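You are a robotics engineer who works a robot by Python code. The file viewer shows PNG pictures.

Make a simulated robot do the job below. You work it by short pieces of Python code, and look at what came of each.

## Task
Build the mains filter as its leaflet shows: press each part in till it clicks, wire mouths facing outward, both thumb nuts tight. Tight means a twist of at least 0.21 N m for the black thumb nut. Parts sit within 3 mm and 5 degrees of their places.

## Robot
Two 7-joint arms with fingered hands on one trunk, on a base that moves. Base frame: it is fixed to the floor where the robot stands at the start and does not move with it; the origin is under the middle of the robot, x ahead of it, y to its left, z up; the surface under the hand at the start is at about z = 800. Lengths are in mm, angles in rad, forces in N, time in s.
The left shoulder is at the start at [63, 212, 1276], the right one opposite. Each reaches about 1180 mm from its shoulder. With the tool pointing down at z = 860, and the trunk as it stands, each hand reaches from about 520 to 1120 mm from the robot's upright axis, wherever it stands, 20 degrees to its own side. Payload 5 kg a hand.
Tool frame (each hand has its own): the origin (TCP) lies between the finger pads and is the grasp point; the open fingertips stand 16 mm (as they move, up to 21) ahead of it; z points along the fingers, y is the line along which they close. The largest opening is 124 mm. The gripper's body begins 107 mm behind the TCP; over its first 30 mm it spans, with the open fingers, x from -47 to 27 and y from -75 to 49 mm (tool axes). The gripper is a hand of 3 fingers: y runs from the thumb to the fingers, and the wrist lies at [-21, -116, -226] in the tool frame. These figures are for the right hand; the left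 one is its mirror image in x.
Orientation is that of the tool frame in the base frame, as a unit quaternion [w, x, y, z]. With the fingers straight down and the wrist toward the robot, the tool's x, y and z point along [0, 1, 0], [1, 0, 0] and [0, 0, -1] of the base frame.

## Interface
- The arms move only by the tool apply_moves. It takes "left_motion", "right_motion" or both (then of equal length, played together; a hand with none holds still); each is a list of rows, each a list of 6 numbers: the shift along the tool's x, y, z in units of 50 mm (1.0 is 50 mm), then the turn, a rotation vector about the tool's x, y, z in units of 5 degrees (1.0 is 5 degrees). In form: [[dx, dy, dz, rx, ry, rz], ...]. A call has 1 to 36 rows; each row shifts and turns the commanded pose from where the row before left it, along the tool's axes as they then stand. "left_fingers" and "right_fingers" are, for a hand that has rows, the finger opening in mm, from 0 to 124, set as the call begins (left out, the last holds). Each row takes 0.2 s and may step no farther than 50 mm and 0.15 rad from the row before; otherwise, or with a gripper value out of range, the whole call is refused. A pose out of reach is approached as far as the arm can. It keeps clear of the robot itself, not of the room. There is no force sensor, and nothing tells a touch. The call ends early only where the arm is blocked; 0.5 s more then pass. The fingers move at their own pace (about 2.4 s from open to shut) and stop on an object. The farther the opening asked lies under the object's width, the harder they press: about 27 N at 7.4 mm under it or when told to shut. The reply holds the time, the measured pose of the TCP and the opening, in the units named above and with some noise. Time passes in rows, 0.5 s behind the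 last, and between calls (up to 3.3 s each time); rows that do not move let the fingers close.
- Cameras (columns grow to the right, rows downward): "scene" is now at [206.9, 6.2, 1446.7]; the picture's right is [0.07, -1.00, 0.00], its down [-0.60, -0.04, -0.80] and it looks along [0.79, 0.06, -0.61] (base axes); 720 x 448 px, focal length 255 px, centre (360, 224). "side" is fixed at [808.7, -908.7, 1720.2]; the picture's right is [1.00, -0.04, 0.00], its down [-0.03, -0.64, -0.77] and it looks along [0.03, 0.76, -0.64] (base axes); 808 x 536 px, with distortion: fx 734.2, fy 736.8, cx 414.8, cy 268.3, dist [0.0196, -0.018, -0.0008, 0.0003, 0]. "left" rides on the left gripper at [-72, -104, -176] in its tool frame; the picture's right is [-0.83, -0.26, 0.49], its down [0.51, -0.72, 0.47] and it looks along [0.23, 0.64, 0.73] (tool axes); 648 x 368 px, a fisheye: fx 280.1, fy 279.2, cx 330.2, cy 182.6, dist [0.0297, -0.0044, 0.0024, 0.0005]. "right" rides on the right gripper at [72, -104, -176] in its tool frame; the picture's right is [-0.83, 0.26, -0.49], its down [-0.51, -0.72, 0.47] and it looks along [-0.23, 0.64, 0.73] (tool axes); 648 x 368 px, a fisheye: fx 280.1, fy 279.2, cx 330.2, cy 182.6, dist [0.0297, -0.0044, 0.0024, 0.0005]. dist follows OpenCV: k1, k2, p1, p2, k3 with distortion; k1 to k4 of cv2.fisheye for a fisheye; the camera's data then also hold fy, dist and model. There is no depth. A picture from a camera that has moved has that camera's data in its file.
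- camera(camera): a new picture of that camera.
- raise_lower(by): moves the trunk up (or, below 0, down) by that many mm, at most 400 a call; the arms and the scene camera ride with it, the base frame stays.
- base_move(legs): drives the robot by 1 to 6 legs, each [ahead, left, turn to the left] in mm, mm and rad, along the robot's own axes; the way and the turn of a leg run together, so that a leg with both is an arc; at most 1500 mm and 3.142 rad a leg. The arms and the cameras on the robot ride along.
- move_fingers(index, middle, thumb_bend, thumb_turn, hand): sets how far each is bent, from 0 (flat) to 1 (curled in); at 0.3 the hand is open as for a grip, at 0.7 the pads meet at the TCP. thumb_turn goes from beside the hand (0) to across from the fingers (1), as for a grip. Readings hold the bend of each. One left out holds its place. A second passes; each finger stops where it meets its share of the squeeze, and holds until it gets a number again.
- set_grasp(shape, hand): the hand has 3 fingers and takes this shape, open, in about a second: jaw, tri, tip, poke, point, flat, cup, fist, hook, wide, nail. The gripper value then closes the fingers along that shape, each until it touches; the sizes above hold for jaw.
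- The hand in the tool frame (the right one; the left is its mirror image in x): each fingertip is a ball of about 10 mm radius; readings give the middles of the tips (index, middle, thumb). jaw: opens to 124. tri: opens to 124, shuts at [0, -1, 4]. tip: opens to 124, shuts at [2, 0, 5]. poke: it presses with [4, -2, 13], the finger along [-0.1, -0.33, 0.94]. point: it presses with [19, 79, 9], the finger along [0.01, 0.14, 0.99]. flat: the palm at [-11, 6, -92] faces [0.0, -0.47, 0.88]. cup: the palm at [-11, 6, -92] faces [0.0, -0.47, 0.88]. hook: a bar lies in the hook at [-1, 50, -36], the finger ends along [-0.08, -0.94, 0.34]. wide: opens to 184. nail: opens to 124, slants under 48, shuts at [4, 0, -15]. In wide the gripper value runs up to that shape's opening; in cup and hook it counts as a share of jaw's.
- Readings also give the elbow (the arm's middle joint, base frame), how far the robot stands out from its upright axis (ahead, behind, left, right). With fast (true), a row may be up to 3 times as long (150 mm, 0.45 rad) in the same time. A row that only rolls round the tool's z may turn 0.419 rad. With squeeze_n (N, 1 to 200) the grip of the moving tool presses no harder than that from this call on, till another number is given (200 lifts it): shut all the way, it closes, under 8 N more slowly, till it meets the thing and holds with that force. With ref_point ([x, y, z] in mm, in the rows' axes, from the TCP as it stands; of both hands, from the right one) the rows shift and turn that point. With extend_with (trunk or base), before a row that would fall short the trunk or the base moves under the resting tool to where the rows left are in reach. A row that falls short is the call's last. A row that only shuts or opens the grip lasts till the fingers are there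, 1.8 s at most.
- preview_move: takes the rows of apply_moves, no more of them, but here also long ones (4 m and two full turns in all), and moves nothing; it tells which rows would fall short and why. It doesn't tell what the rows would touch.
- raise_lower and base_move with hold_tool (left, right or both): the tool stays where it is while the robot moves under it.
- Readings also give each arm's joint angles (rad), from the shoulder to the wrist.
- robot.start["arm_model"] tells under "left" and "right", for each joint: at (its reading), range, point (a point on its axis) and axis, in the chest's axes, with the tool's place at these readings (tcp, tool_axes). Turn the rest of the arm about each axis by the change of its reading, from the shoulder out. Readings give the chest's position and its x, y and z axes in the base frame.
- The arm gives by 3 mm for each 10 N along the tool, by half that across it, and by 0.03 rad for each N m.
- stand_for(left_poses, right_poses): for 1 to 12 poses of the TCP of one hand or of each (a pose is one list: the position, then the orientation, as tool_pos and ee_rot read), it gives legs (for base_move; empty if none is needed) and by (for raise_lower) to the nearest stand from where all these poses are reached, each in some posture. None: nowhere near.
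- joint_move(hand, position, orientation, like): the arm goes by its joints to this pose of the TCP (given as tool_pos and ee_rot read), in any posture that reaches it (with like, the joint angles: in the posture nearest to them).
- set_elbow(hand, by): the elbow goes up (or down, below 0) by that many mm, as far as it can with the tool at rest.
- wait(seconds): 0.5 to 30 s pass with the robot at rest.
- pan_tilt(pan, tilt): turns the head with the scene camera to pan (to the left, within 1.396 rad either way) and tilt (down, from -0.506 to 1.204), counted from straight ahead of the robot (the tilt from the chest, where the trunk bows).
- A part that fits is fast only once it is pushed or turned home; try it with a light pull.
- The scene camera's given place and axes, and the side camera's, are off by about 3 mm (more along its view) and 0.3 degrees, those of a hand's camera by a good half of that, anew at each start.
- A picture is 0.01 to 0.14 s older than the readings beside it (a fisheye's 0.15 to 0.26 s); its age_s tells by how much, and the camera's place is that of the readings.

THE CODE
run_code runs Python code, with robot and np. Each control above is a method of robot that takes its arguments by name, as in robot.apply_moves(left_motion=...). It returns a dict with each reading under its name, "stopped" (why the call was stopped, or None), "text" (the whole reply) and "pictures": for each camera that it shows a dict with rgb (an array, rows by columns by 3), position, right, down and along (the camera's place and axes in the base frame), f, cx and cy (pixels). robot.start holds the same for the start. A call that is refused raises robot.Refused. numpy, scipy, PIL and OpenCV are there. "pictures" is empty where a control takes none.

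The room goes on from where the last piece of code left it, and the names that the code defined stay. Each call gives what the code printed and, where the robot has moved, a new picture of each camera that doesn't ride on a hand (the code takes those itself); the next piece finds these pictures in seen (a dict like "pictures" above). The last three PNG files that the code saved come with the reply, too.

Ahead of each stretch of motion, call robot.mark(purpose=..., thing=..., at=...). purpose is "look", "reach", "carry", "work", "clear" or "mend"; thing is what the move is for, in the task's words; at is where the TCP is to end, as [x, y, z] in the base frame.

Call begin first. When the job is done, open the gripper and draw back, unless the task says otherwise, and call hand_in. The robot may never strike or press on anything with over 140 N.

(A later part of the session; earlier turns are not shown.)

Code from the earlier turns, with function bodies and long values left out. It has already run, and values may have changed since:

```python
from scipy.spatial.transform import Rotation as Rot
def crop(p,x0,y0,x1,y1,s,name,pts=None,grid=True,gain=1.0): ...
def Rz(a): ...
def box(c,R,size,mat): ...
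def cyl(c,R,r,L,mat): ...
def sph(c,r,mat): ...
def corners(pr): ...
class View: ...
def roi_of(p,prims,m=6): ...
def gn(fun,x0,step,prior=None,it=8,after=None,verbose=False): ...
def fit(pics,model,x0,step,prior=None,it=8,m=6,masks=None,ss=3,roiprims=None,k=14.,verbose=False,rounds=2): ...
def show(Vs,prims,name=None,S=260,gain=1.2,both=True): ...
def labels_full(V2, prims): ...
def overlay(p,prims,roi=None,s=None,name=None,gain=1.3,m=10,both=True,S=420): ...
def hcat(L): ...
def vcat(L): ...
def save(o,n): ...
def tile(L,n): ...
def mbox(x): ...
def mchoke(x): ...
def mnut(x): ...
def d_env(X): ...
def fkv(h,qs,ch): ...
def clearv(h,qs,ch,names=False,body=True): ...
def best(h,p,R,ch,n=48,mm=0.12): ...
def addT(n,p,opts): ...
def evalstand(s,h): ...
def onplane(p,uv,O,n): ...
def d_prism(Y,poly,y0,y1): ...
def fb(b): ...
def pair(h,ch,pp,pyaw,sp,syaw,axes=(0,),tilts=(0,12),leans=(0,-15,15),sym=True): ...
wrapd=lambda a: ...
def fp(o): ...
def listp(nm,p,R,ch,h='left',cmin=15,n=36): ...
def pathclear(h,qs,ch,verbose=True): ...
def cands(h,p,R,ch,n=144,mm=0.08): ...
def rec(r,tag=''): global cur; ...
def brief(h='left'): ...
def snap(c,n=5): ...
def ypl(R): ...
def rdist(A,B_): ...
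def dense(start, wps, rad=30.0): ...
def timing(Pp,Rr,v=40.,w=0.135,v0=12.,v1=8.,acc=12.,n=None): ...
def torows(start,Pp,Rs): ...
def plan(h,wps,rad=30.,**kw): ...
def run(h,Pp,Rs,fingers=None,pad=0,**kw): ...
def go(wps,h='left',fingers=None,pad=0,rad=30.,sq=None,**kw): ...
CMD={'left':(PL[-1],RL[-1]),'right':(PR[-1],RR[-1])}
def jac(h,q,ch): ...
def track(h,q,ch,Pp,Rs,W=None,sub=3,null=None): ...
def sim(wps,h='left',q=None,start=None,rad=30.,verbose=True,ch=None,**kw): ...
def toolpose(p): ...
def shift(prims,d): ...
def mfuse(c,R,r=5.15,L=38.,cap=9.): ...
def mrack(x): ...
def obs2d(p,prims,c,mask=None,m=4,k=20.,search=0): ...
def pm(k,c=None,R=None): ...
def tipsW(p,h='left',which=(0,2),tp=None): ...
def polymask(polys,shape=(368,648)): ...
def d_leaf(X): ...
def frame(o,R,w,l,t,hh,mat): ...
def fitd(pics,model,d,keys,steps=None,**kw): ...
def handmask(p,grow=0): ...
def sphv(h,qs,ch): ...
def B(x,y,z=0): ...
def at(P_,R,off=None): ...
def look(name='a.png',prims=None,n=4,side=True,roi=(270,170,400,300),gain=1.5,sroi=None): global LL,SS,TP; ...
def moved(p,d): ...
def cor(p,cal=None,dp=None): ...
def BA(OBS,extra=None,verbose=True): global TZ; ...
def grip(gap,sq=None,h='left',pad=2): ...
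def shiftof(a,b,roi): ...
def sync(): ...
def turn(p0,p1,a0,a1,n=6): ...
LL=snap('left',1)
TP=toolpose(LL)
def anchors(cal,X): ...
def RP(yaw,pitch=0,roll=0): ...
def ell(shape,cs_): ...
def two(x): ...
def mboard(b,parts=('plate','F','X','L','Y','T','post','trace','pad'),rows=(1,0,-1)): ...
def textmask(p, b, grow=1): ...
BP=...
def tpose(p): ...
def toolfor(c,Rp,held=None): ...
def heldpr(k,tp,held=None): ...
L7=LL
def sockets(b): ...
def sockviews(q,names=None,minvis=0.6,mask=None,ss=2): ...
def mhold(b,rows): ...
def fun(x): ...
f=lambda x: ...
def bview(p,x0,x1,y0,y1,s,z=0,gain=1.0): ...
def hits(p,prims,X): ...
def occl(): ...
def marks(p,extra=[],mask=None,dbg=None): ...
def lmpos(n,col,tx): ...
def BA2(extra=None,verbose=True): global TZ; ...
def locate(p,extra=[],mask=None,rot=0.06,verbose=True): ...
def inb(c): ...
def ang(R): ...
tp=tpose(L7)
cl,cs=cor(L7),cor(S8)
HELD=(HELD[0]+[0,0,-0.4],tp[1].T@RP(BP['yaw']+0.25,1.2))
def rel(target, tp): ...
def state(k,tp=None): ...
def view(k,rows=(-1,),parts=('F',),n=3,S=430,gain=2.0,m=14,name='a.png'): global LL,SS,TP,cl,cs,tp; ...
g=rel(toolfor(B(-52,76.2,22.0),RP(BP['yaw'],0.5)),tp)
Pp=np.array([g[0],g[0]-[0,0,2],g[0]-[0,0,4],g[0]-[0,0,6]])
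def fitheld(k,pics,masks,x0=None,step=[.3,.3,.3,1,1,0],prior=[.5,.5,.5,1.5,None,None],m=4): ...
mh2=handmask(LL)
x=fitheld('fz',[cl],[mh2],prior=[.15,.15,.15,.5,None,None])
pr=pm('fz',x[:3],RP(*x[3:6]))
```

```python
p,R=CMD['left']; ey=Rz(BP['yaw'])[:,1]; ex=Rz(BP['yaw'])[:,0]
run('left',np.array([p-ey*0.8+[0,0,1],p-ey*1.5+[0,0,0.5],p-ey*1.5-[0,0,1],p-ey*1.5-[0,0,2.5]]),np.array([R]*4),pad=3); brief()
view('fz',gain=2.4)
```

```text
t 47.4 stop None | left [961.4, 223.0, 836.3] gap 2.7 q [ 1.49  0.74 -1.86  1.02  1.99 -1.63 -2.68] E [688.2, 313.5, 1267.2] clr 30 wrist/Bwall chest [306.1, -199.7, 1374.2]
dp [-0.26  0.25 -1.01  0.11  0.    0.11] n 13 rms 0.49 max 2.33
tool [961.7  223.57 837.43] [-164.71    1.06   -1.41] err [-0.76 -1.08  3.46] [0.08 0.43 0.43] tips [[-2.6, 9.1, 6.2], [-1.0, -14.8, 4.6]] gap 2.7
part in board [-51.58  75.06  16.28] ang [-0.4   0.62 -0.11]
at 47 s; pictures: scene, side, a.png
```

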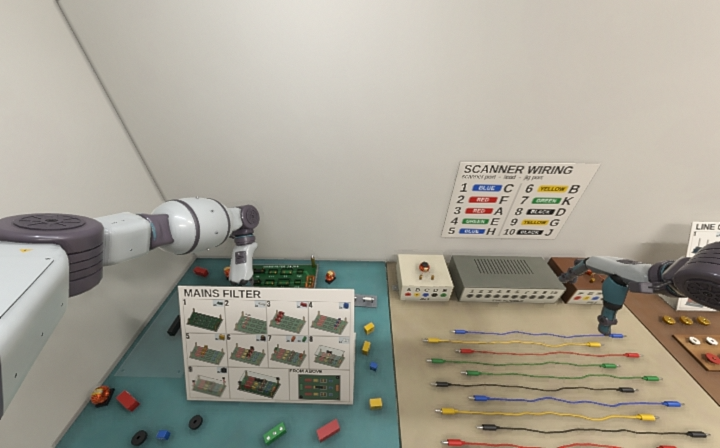

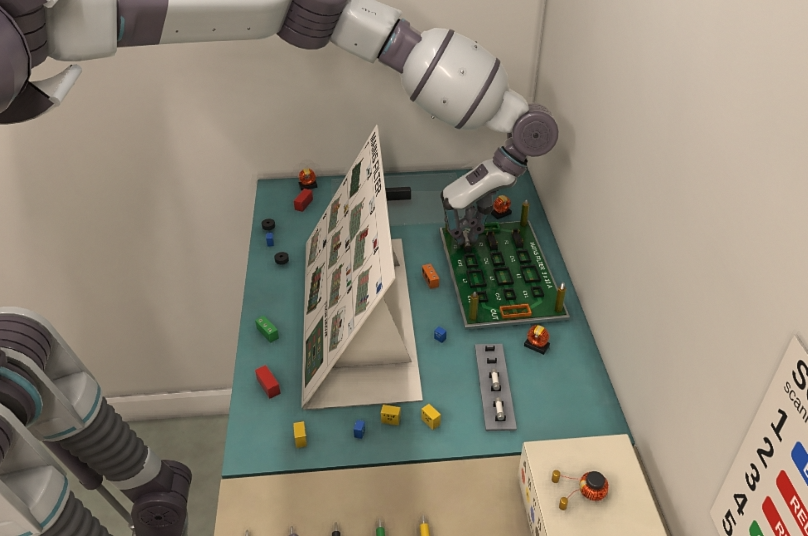

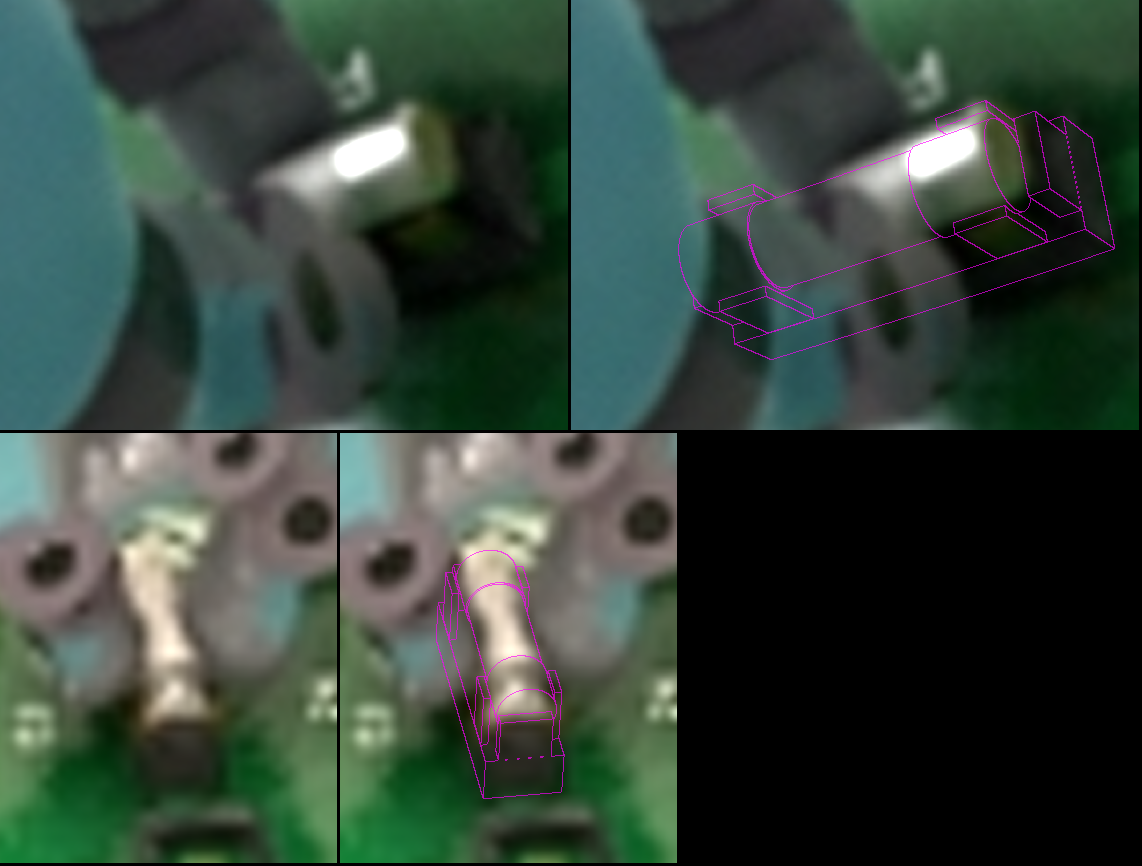

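```python
p,R=CMD['left']
run('left',np.array([p-[0,0,d] for d in (1.2,2.5,3.8,5)]),np.array([R]*4),pad=3,squeeze_n=20); brief()
view('fz',gain=2.4)
```

```text
t 49.3 stop None | left [959.9, 226.4, 833.7] gap 3.8 q [ 1.48  0.74 -1.86  1.01  1.99 -1.63 -2.68] E [686.0, 312.4, 1265.8] clr 30 wrist/Bwall chest [306.0, -198.6, 1372.4]
too few landmarks []
tool [961.94 226.06 835.73] [-164.48    1.04   -1.46] err [-0.52  1.41  6.77] [0.31 0.41 0.38] tips [[-4.1, 7.1, 5.0], [1.0, -14.6, 3.4]] gap 3.8
part in board [-51.12  77.52  14.59] ang [-0.18  0.57 -0.11]
at 49 s; pictures: scene, side, a.png
```

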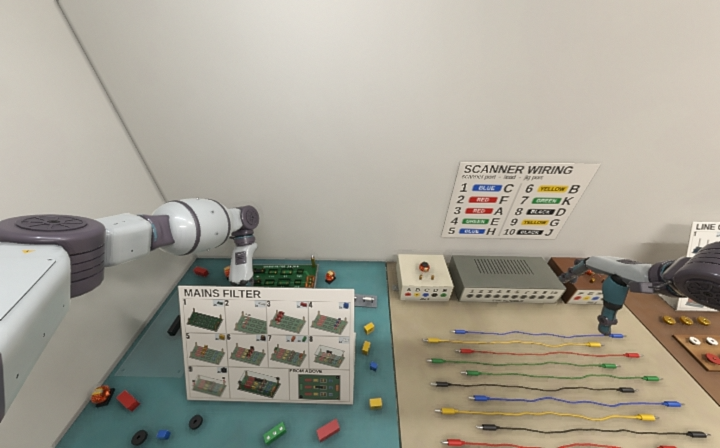

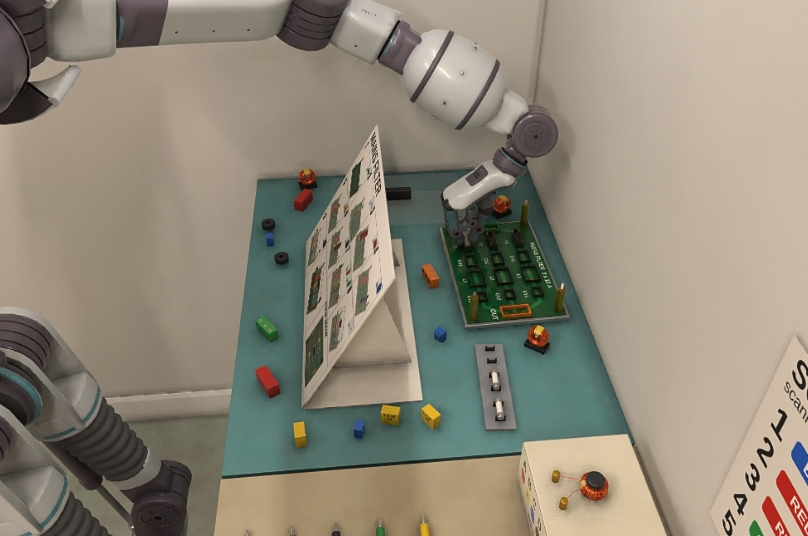

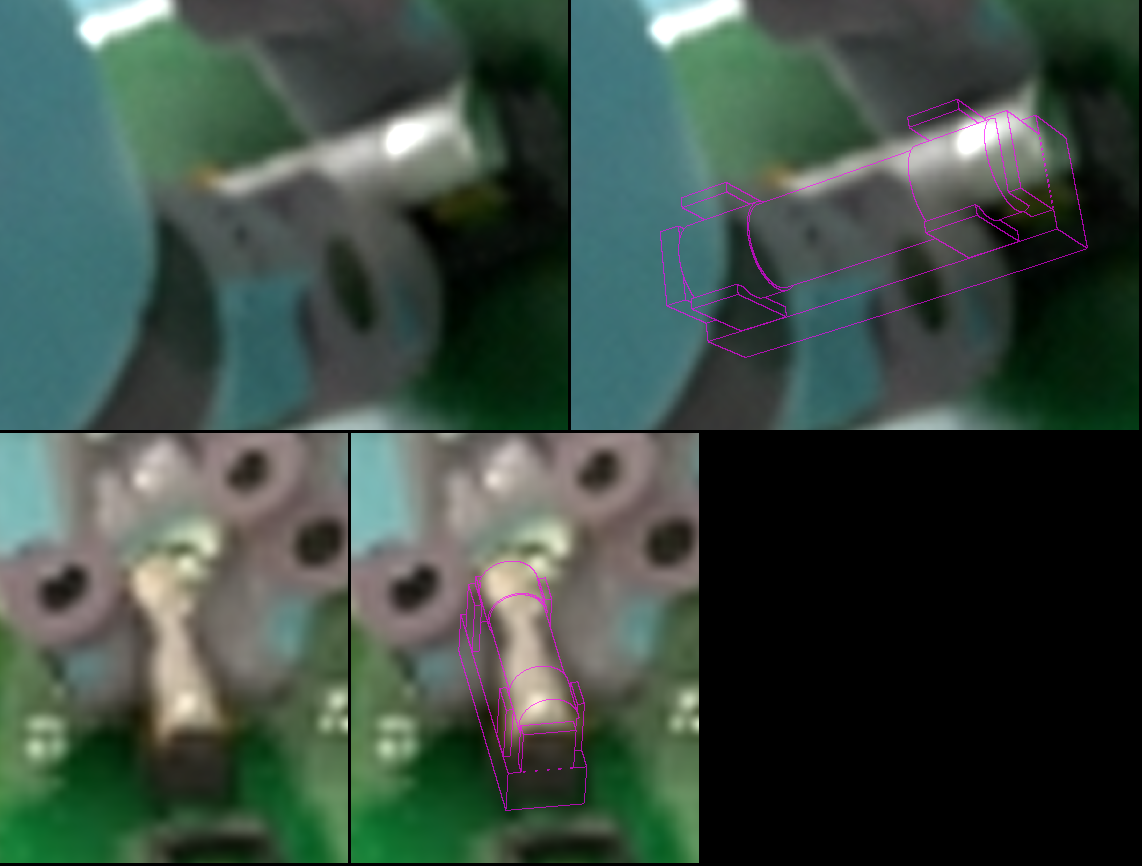

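```python
LA=LL; LL=snap('left',2); print(toolpose(LL)[0],cur['left_fingertips'],cur['left_bend'])
save(vcat([crop(LA,180,100,500,368,3.2,None,gain=1.8),crop(L7,180,100,500,368,3.2,None,gain=1.8)]),'a.png')
crop(LL,180,100,500,368,3.2,'b.png',gain=1.8);
```

```text
[961.94 226.06 835.73] [[-4.1, 7.1, 5.0], [13.3, -2.5, -71.1], [1.0, -14.6, 3.4]] [0.7, 1.0, 0.67, 1.0]
at 49 s; pictures: a.png, b.png
```

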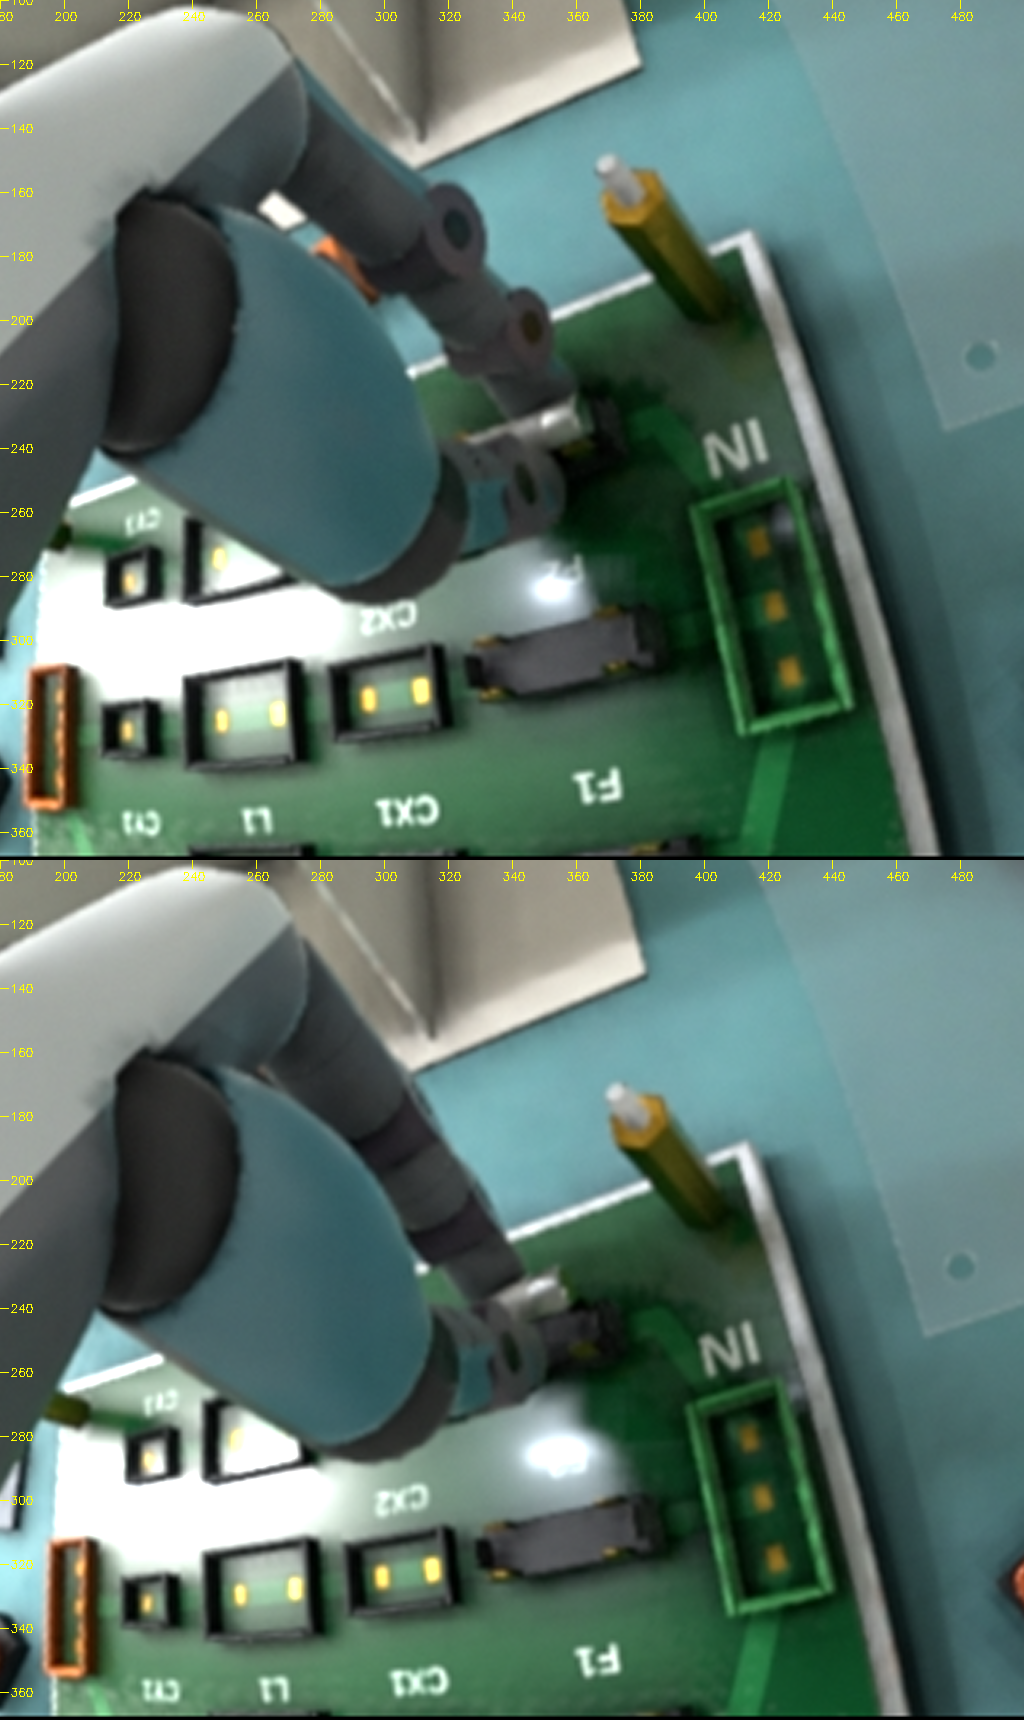

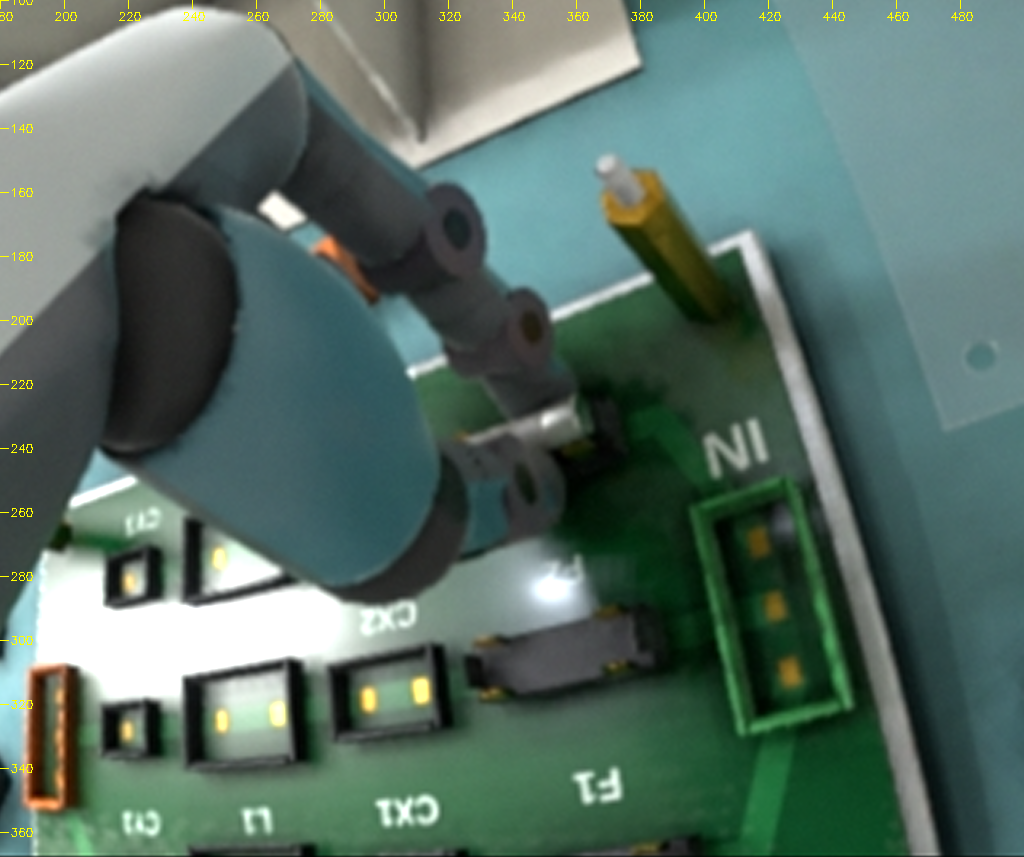

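```python
p,R=CMD['left']
run('left',np.array([p+[0,0,d] for d in (3,6,8.5)]),np.array([R]*3),pad=3,squeeze_n=12); brief()
view('fz',gain=2.4)
```

```text
t 50.8 stop None | left [961.1, 221.7, 839.1] gap 3.2 q [ 1.5   0.74 -1.89  1.02  2.   -1.62 -2.68] E [686.2, 312.1, 1270.8] clr 29 wrist/Bwall chest [307.2, -199.0, 1373.3]
dp [-1.77 -0.32 -0.61  0.05  0.03  0.06] n 13 rms 0.38 max 1.70
tool [961.15 223.26 838.97] [-164.73    1.01   -1.45] err [-1.31 -1.39  1.5 ] [0.06 0.38 0.38] tips [[-2.5, 10.9, 6.0], [-2.3, -12.5, 3.0]] gap 3.2
part in board [-52.16  74.8   17.82] ang [-0.42  0.57 -0.08]
at 51 s; pictures: scene, side, a.png
```

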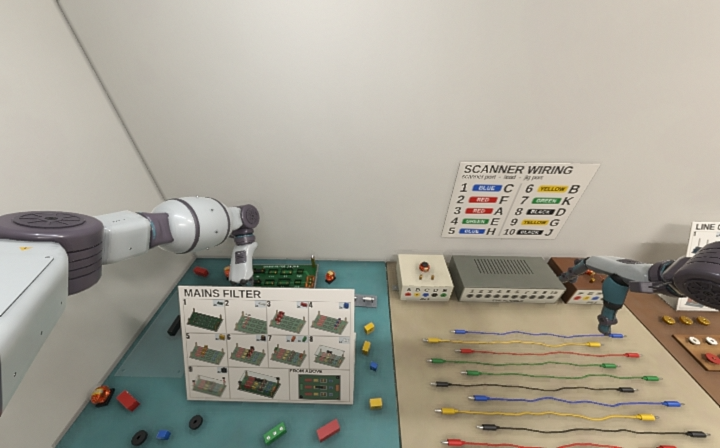

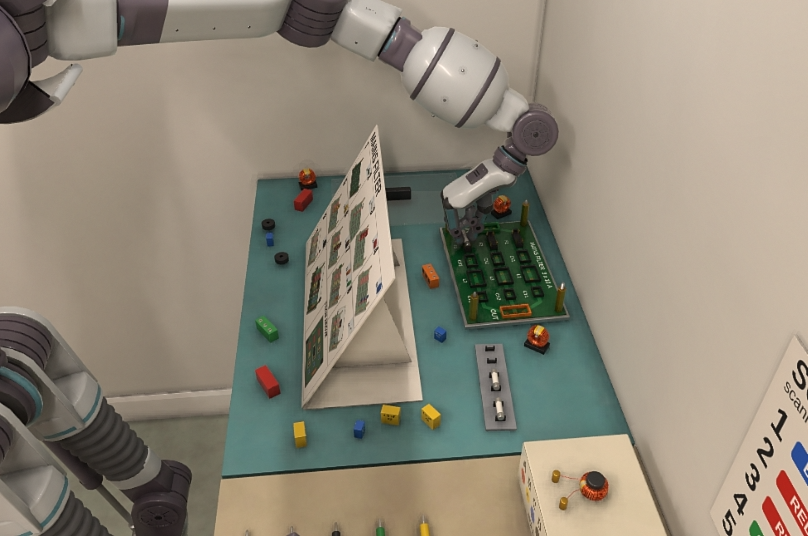

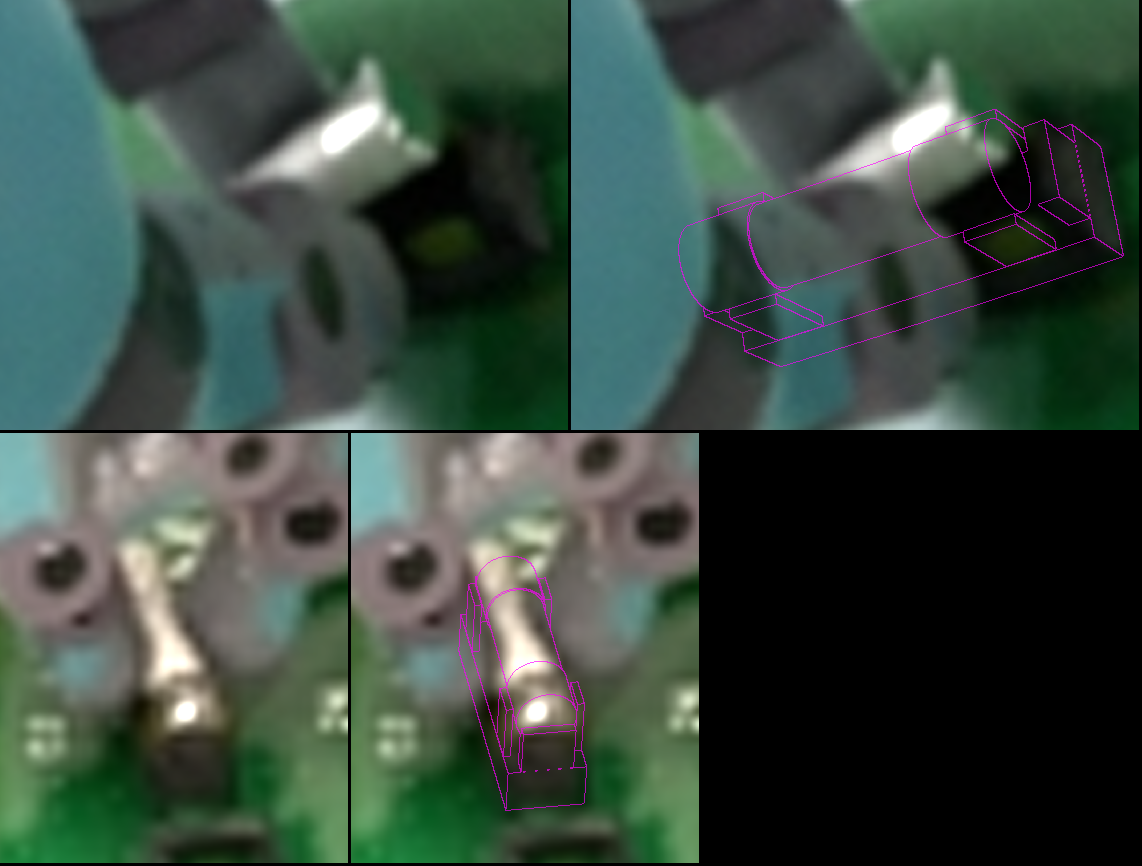

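```python
mh2=handmask(LL)
c=B(-53.5,75.5,18); x=np.r_[c,BP['yaw']+7,12,0]
x=fitheld('fz',[cl],[mh2],x0=x,prior=[.5,.5,.5,3,3,None])
pr=pm('fz',x[:3],RP(*x[3:6]))
save(vcat([overlay(cl,pr,roi=(312,212,378,262),S=500,gain=2.2),overlay(cs,pr,roi=(455,222,480,254),S=560,gain=2.2)]),'a.png')
for s in (-1,1): print(inb(x[:3]+RP(*x[3:6])@[0,s*14.5,0]))
```

```text
fit in board [-53.73  75.7   18.22] [11.16 12.96  0.  ] sd [0.32 0.33 0.44 1.42 1.43 0.  ]
[-50.99  61.84  14.96]
[-56.46  89.57  21.47]
at 51 s; pictures: a.png
```

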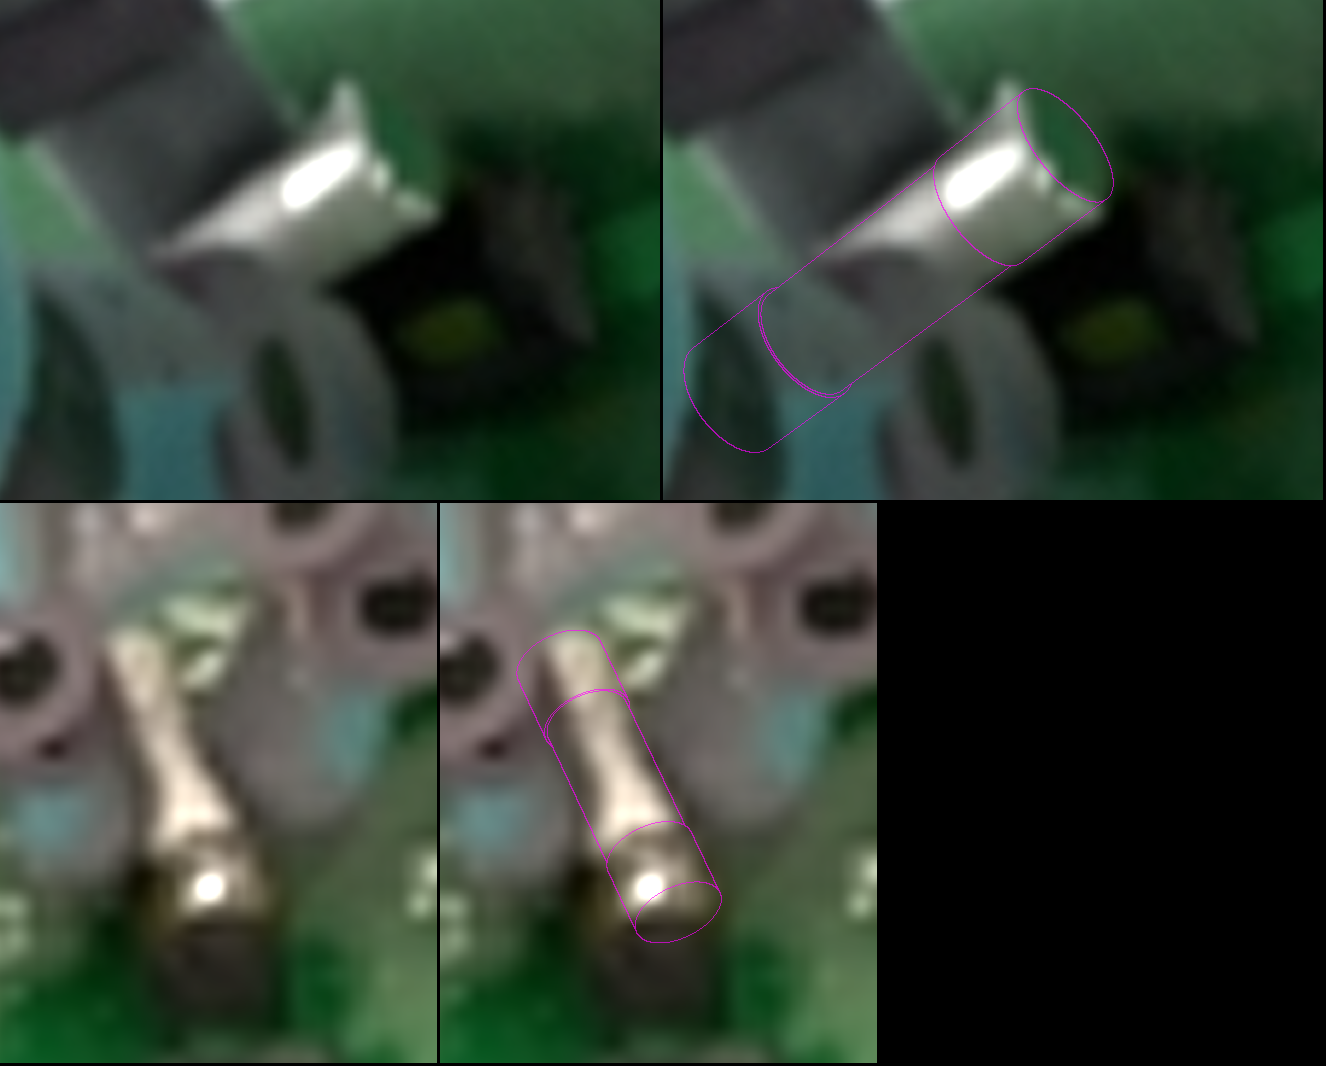

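```python
HELD=(tp[1].T@(x[:3]-tp[0]),tp[1].T@RP(*x[3:6]))
def about(pose,c,Q): return (c+Q@(pose[0]-c),Q@pose[1])
robot.mark(purpose='mend',thing='fuse',at=tp[0].round(1).tolist())
piv=B(-51.5,61.8,15); t2=about(tp,piv,Rz(-9.5)); t2=(t2[0]+ex*(-0.3)+ey*0.3+[0,0,-0.3],t2[1])
g=rel(t2,tp); sim([g]); go([g],n=3,pad=3); brief()
view('fz',gain=2.2)
```

```text
rows 3 minclr 24 wrist/Bwall @2 [964. 225. 837.] | end clr 24 wrist/Bwall | margin 0.19 @2 | dq 0.05 err 0.0 | qend [ 1.51  0.72 -1.91  1.02  1.94 -1.65 -2.81]
t 52.0 stop None | left [963.2, 222.8, 837.9] gap 2.8 q [ 1.51  0.72 -1.9   1.04  1.93 -1.66 -2.79] E [693.5, 306.3, 1270.5] clr 27 wrist/Bwall chest [307.0, -199.1, 1373.3]
dp [-1.85  0.31  0.5   0.02  0.02  0.04] n 11 rms 0.17 max 0.47
tool [962.35 224.07 838.41] [-174.21    0.89   -1.69] err [-1.64 -1.38  1.24] [0.08 0.26 0.15] tips [[-2.4, 10.5, 5.0], [-2.9, -14.6, 2.7]] gap 2.8
part in board [-52.05  76.19  17.64] ang [ 1.64 12.73  0.13]
at 52 s; pictures: scene, side, a.png
```

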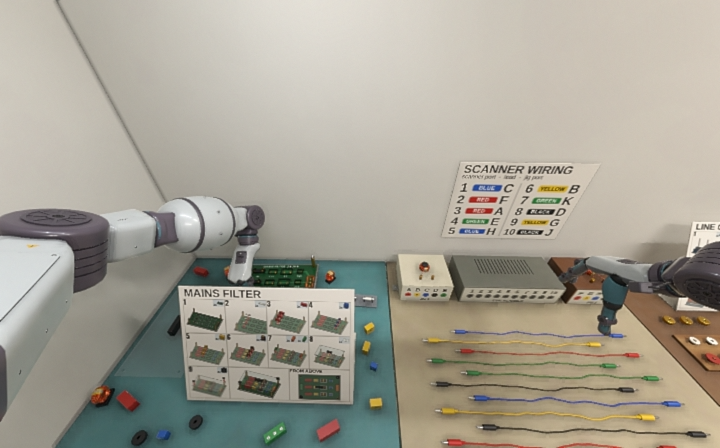

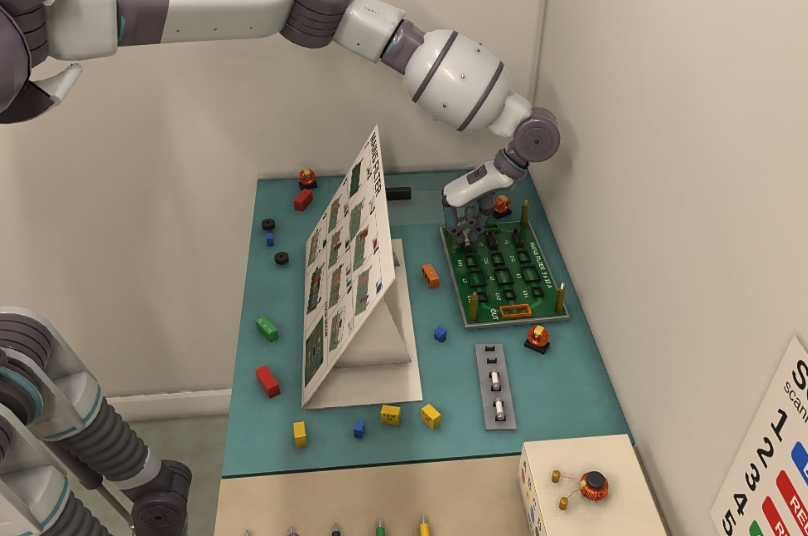

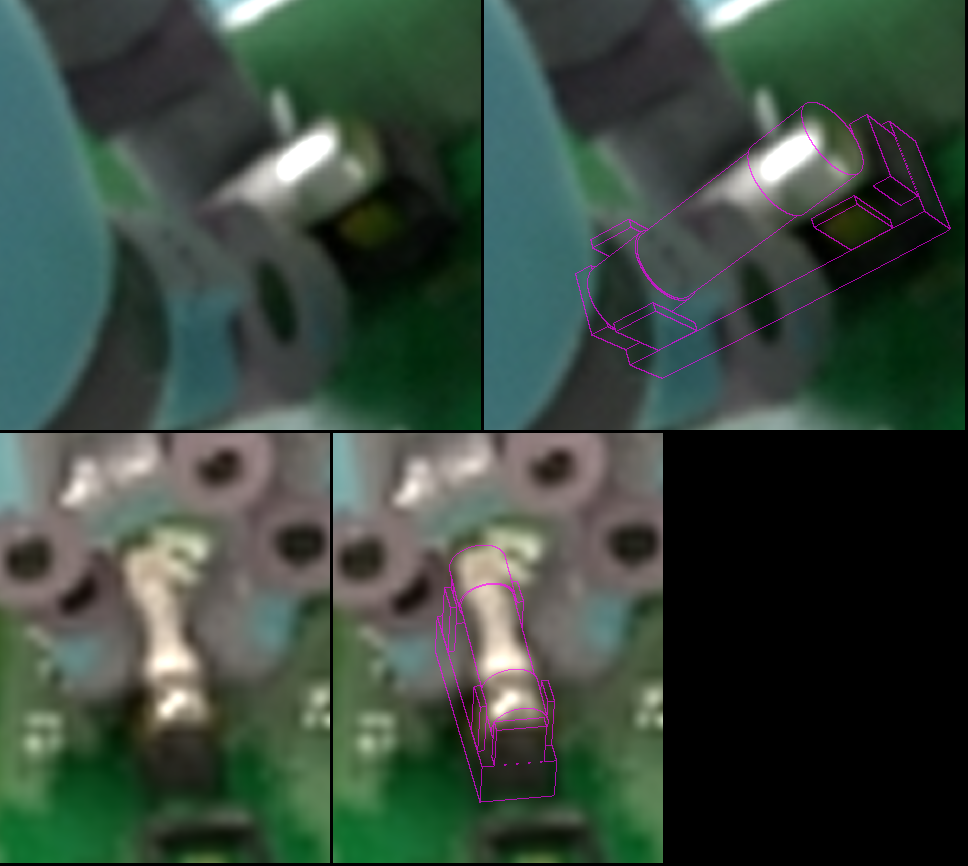

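```python
robot.mark(purpose='work',thing='fuse',at=(tp[0]-[0,0,4.5]).round(1).tolist())
p,R=CMD['left']
run('left',np.array([p-[0,0,d] for d in (1.5,3,4.5,6,7.5,9)]),np.array([R]*6),pad=3); brief()
HELD=(HELD[0],tp[1].T@RP(BP['yaw'],0))
view('fz',gain=2.2)
```

```text
t 54.0 stop None | left [962.6, 223.0, 833.5] gap 4.0 q [ 1.5   0.72 -1.89  1.02  1.93 -1.65 -2.8 ] E [695.7, 302.5, 1268.5] clr 27 wrist/Bwall chest [306.5, -199.6, 1374.1]
dp [-1.2   1.68  0.09  0.05  0.01  0.08] n 11 rms 0.08 max 0.19
tool [962.49 224.02 833.84] [-174.1     0.97   -1.68] err [-1.5  -1.43  5.67] [0.19 0.33 0.16] tips [[-3.7, 9.8, 4.5], [-2.7, -14.1, 3.3]] gap 4.0
part in board [-51.91  76.14  13.08] ang [ 0.11  0.01 -0.07]
at 54 s; pictures: scene, side, a.png
```

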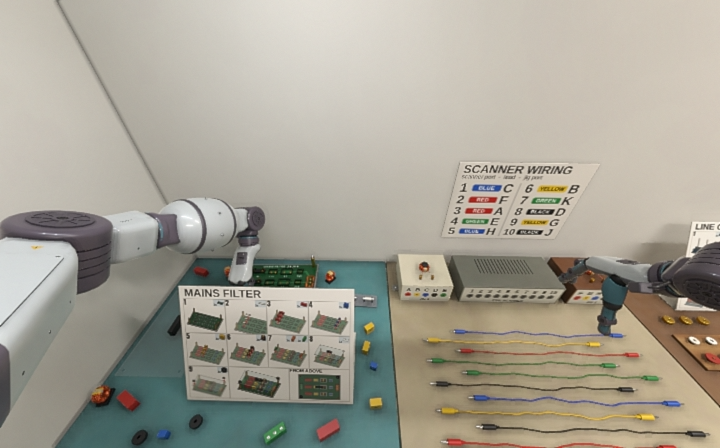

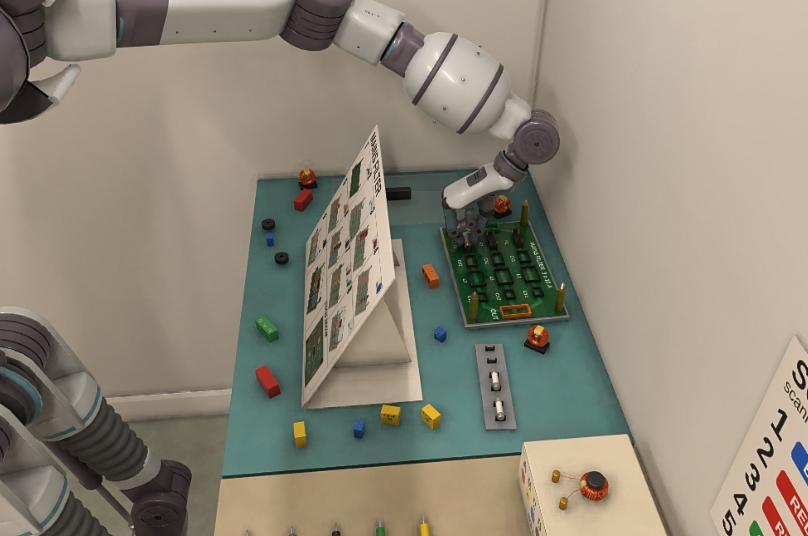

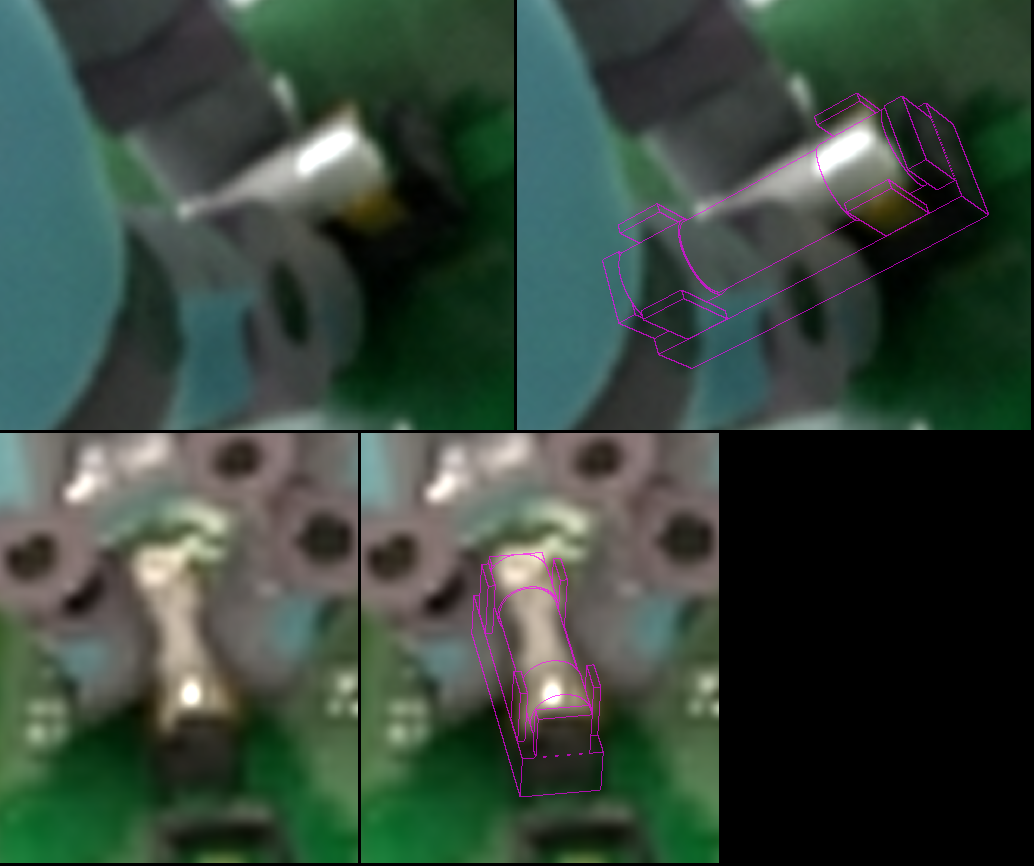

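```python
p,R=CMD['left']
run('left',np.array([p+[0,0,d] for d in (-1.5,-2.5,-2.5,1,4.5,7.5)]),np.array([R]*6),pad=3); brief()
view('fz',gain=2.2)
```

```text
t 55.9 stop None | left [961.9, 223.1, 834.2] gap 2.7 q [ 1.5   0.72 -1.89  1.03  1.92 -1.66 -2.79] E [692.7, 301.8, 1268.4] clr 26 wrist/Bwall chest [308.3, -199.8, 1372.1]
dp [-1.    0.25  0.7  -0.03  0.02  0.05] n 11 rms 0.10 max 0.23
tool [962.63 224.48 835.74] [-174.09    0.99   -1.61] err [-1.36 -0.96  0.07] [0.2  0.35 0.23] tips [[-3.4, 10.0, 5.6], [0.2, -13.9, 2.0]] gap 2.7
part in board [-51.72  76.59  14.98] ang [ 0.12  0.08 -0.09]
at 56 s; pictures: scene, side, a.png
```

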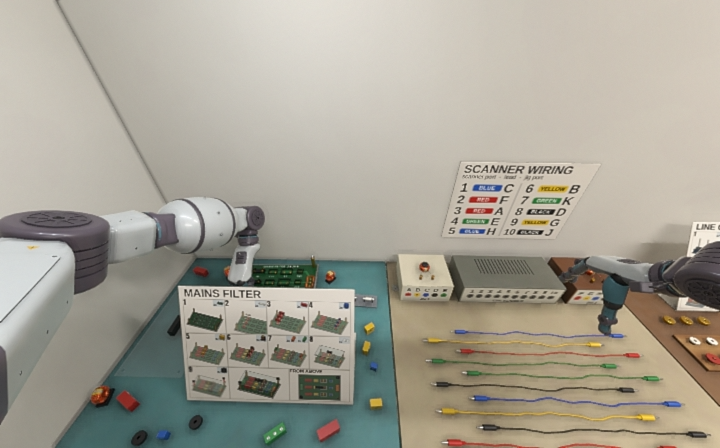

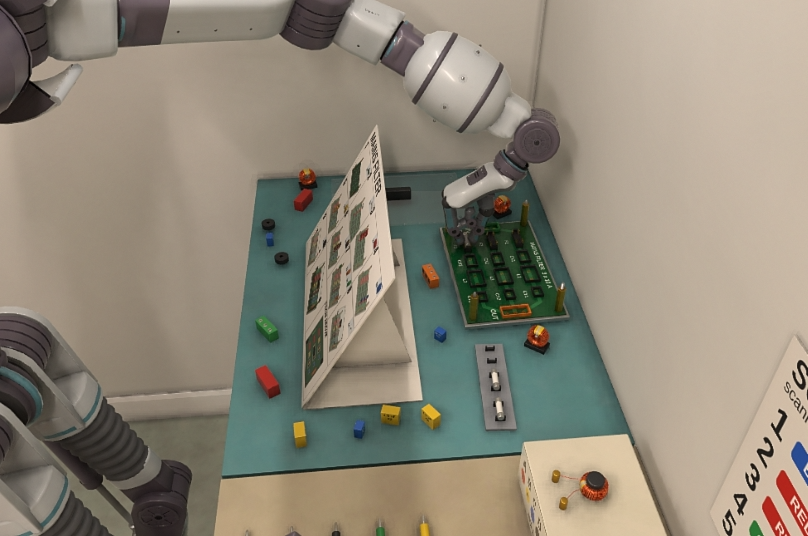

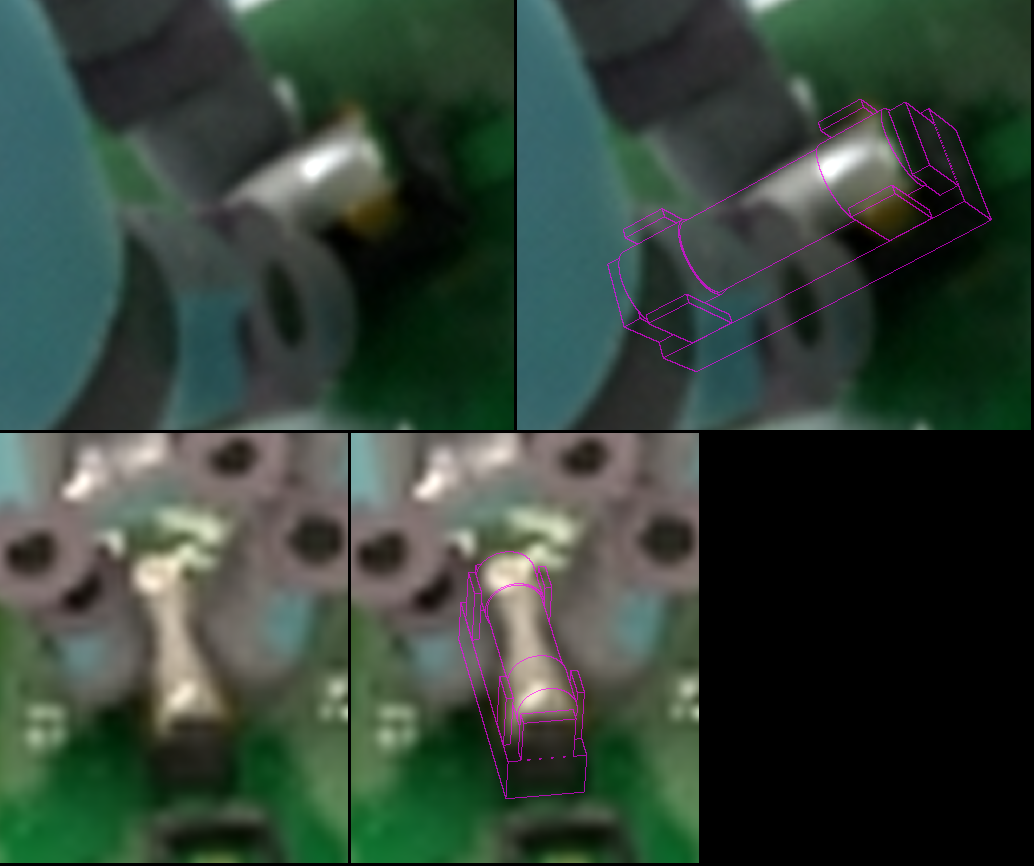

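```python
p,R=CMD['left']
run('left',np.array([p+[0,0,d] for d in (1.3,2.6)]),np.array([R]*2),pad=3); brief()
view('fz',gain=2.2)
```

```text
t 57.3 stop None | left [960.9, 223.4, 841.2] gap 3.3 q [ 1.52  0.73 -1.91  1.04  1.94 -1.65 -2.79] E [693.3, 308.2, 1276.2] clr 26 wrist/Bwall chest [307.8, -199.4, 1372.0]
dp [-0.65  0.62 -0.42  0.01  0.01  0.12] n 11 rms 0.16 max 0.37
tool [961.81 224.4  842.03] [-173.99    0.93   -1.7 ] err [-2.18 -1.05  3.76] [0.3  0.3  0.14] tips [[-3.6, 7.4, 5.4], [0.0, -11.2, 2.2]] gap 3.3
part in board [-52.56  76.58  21.27] ang [ 0.22 -0.01 -0.04]
at 57 s; pictures: scene, side, a.png
```

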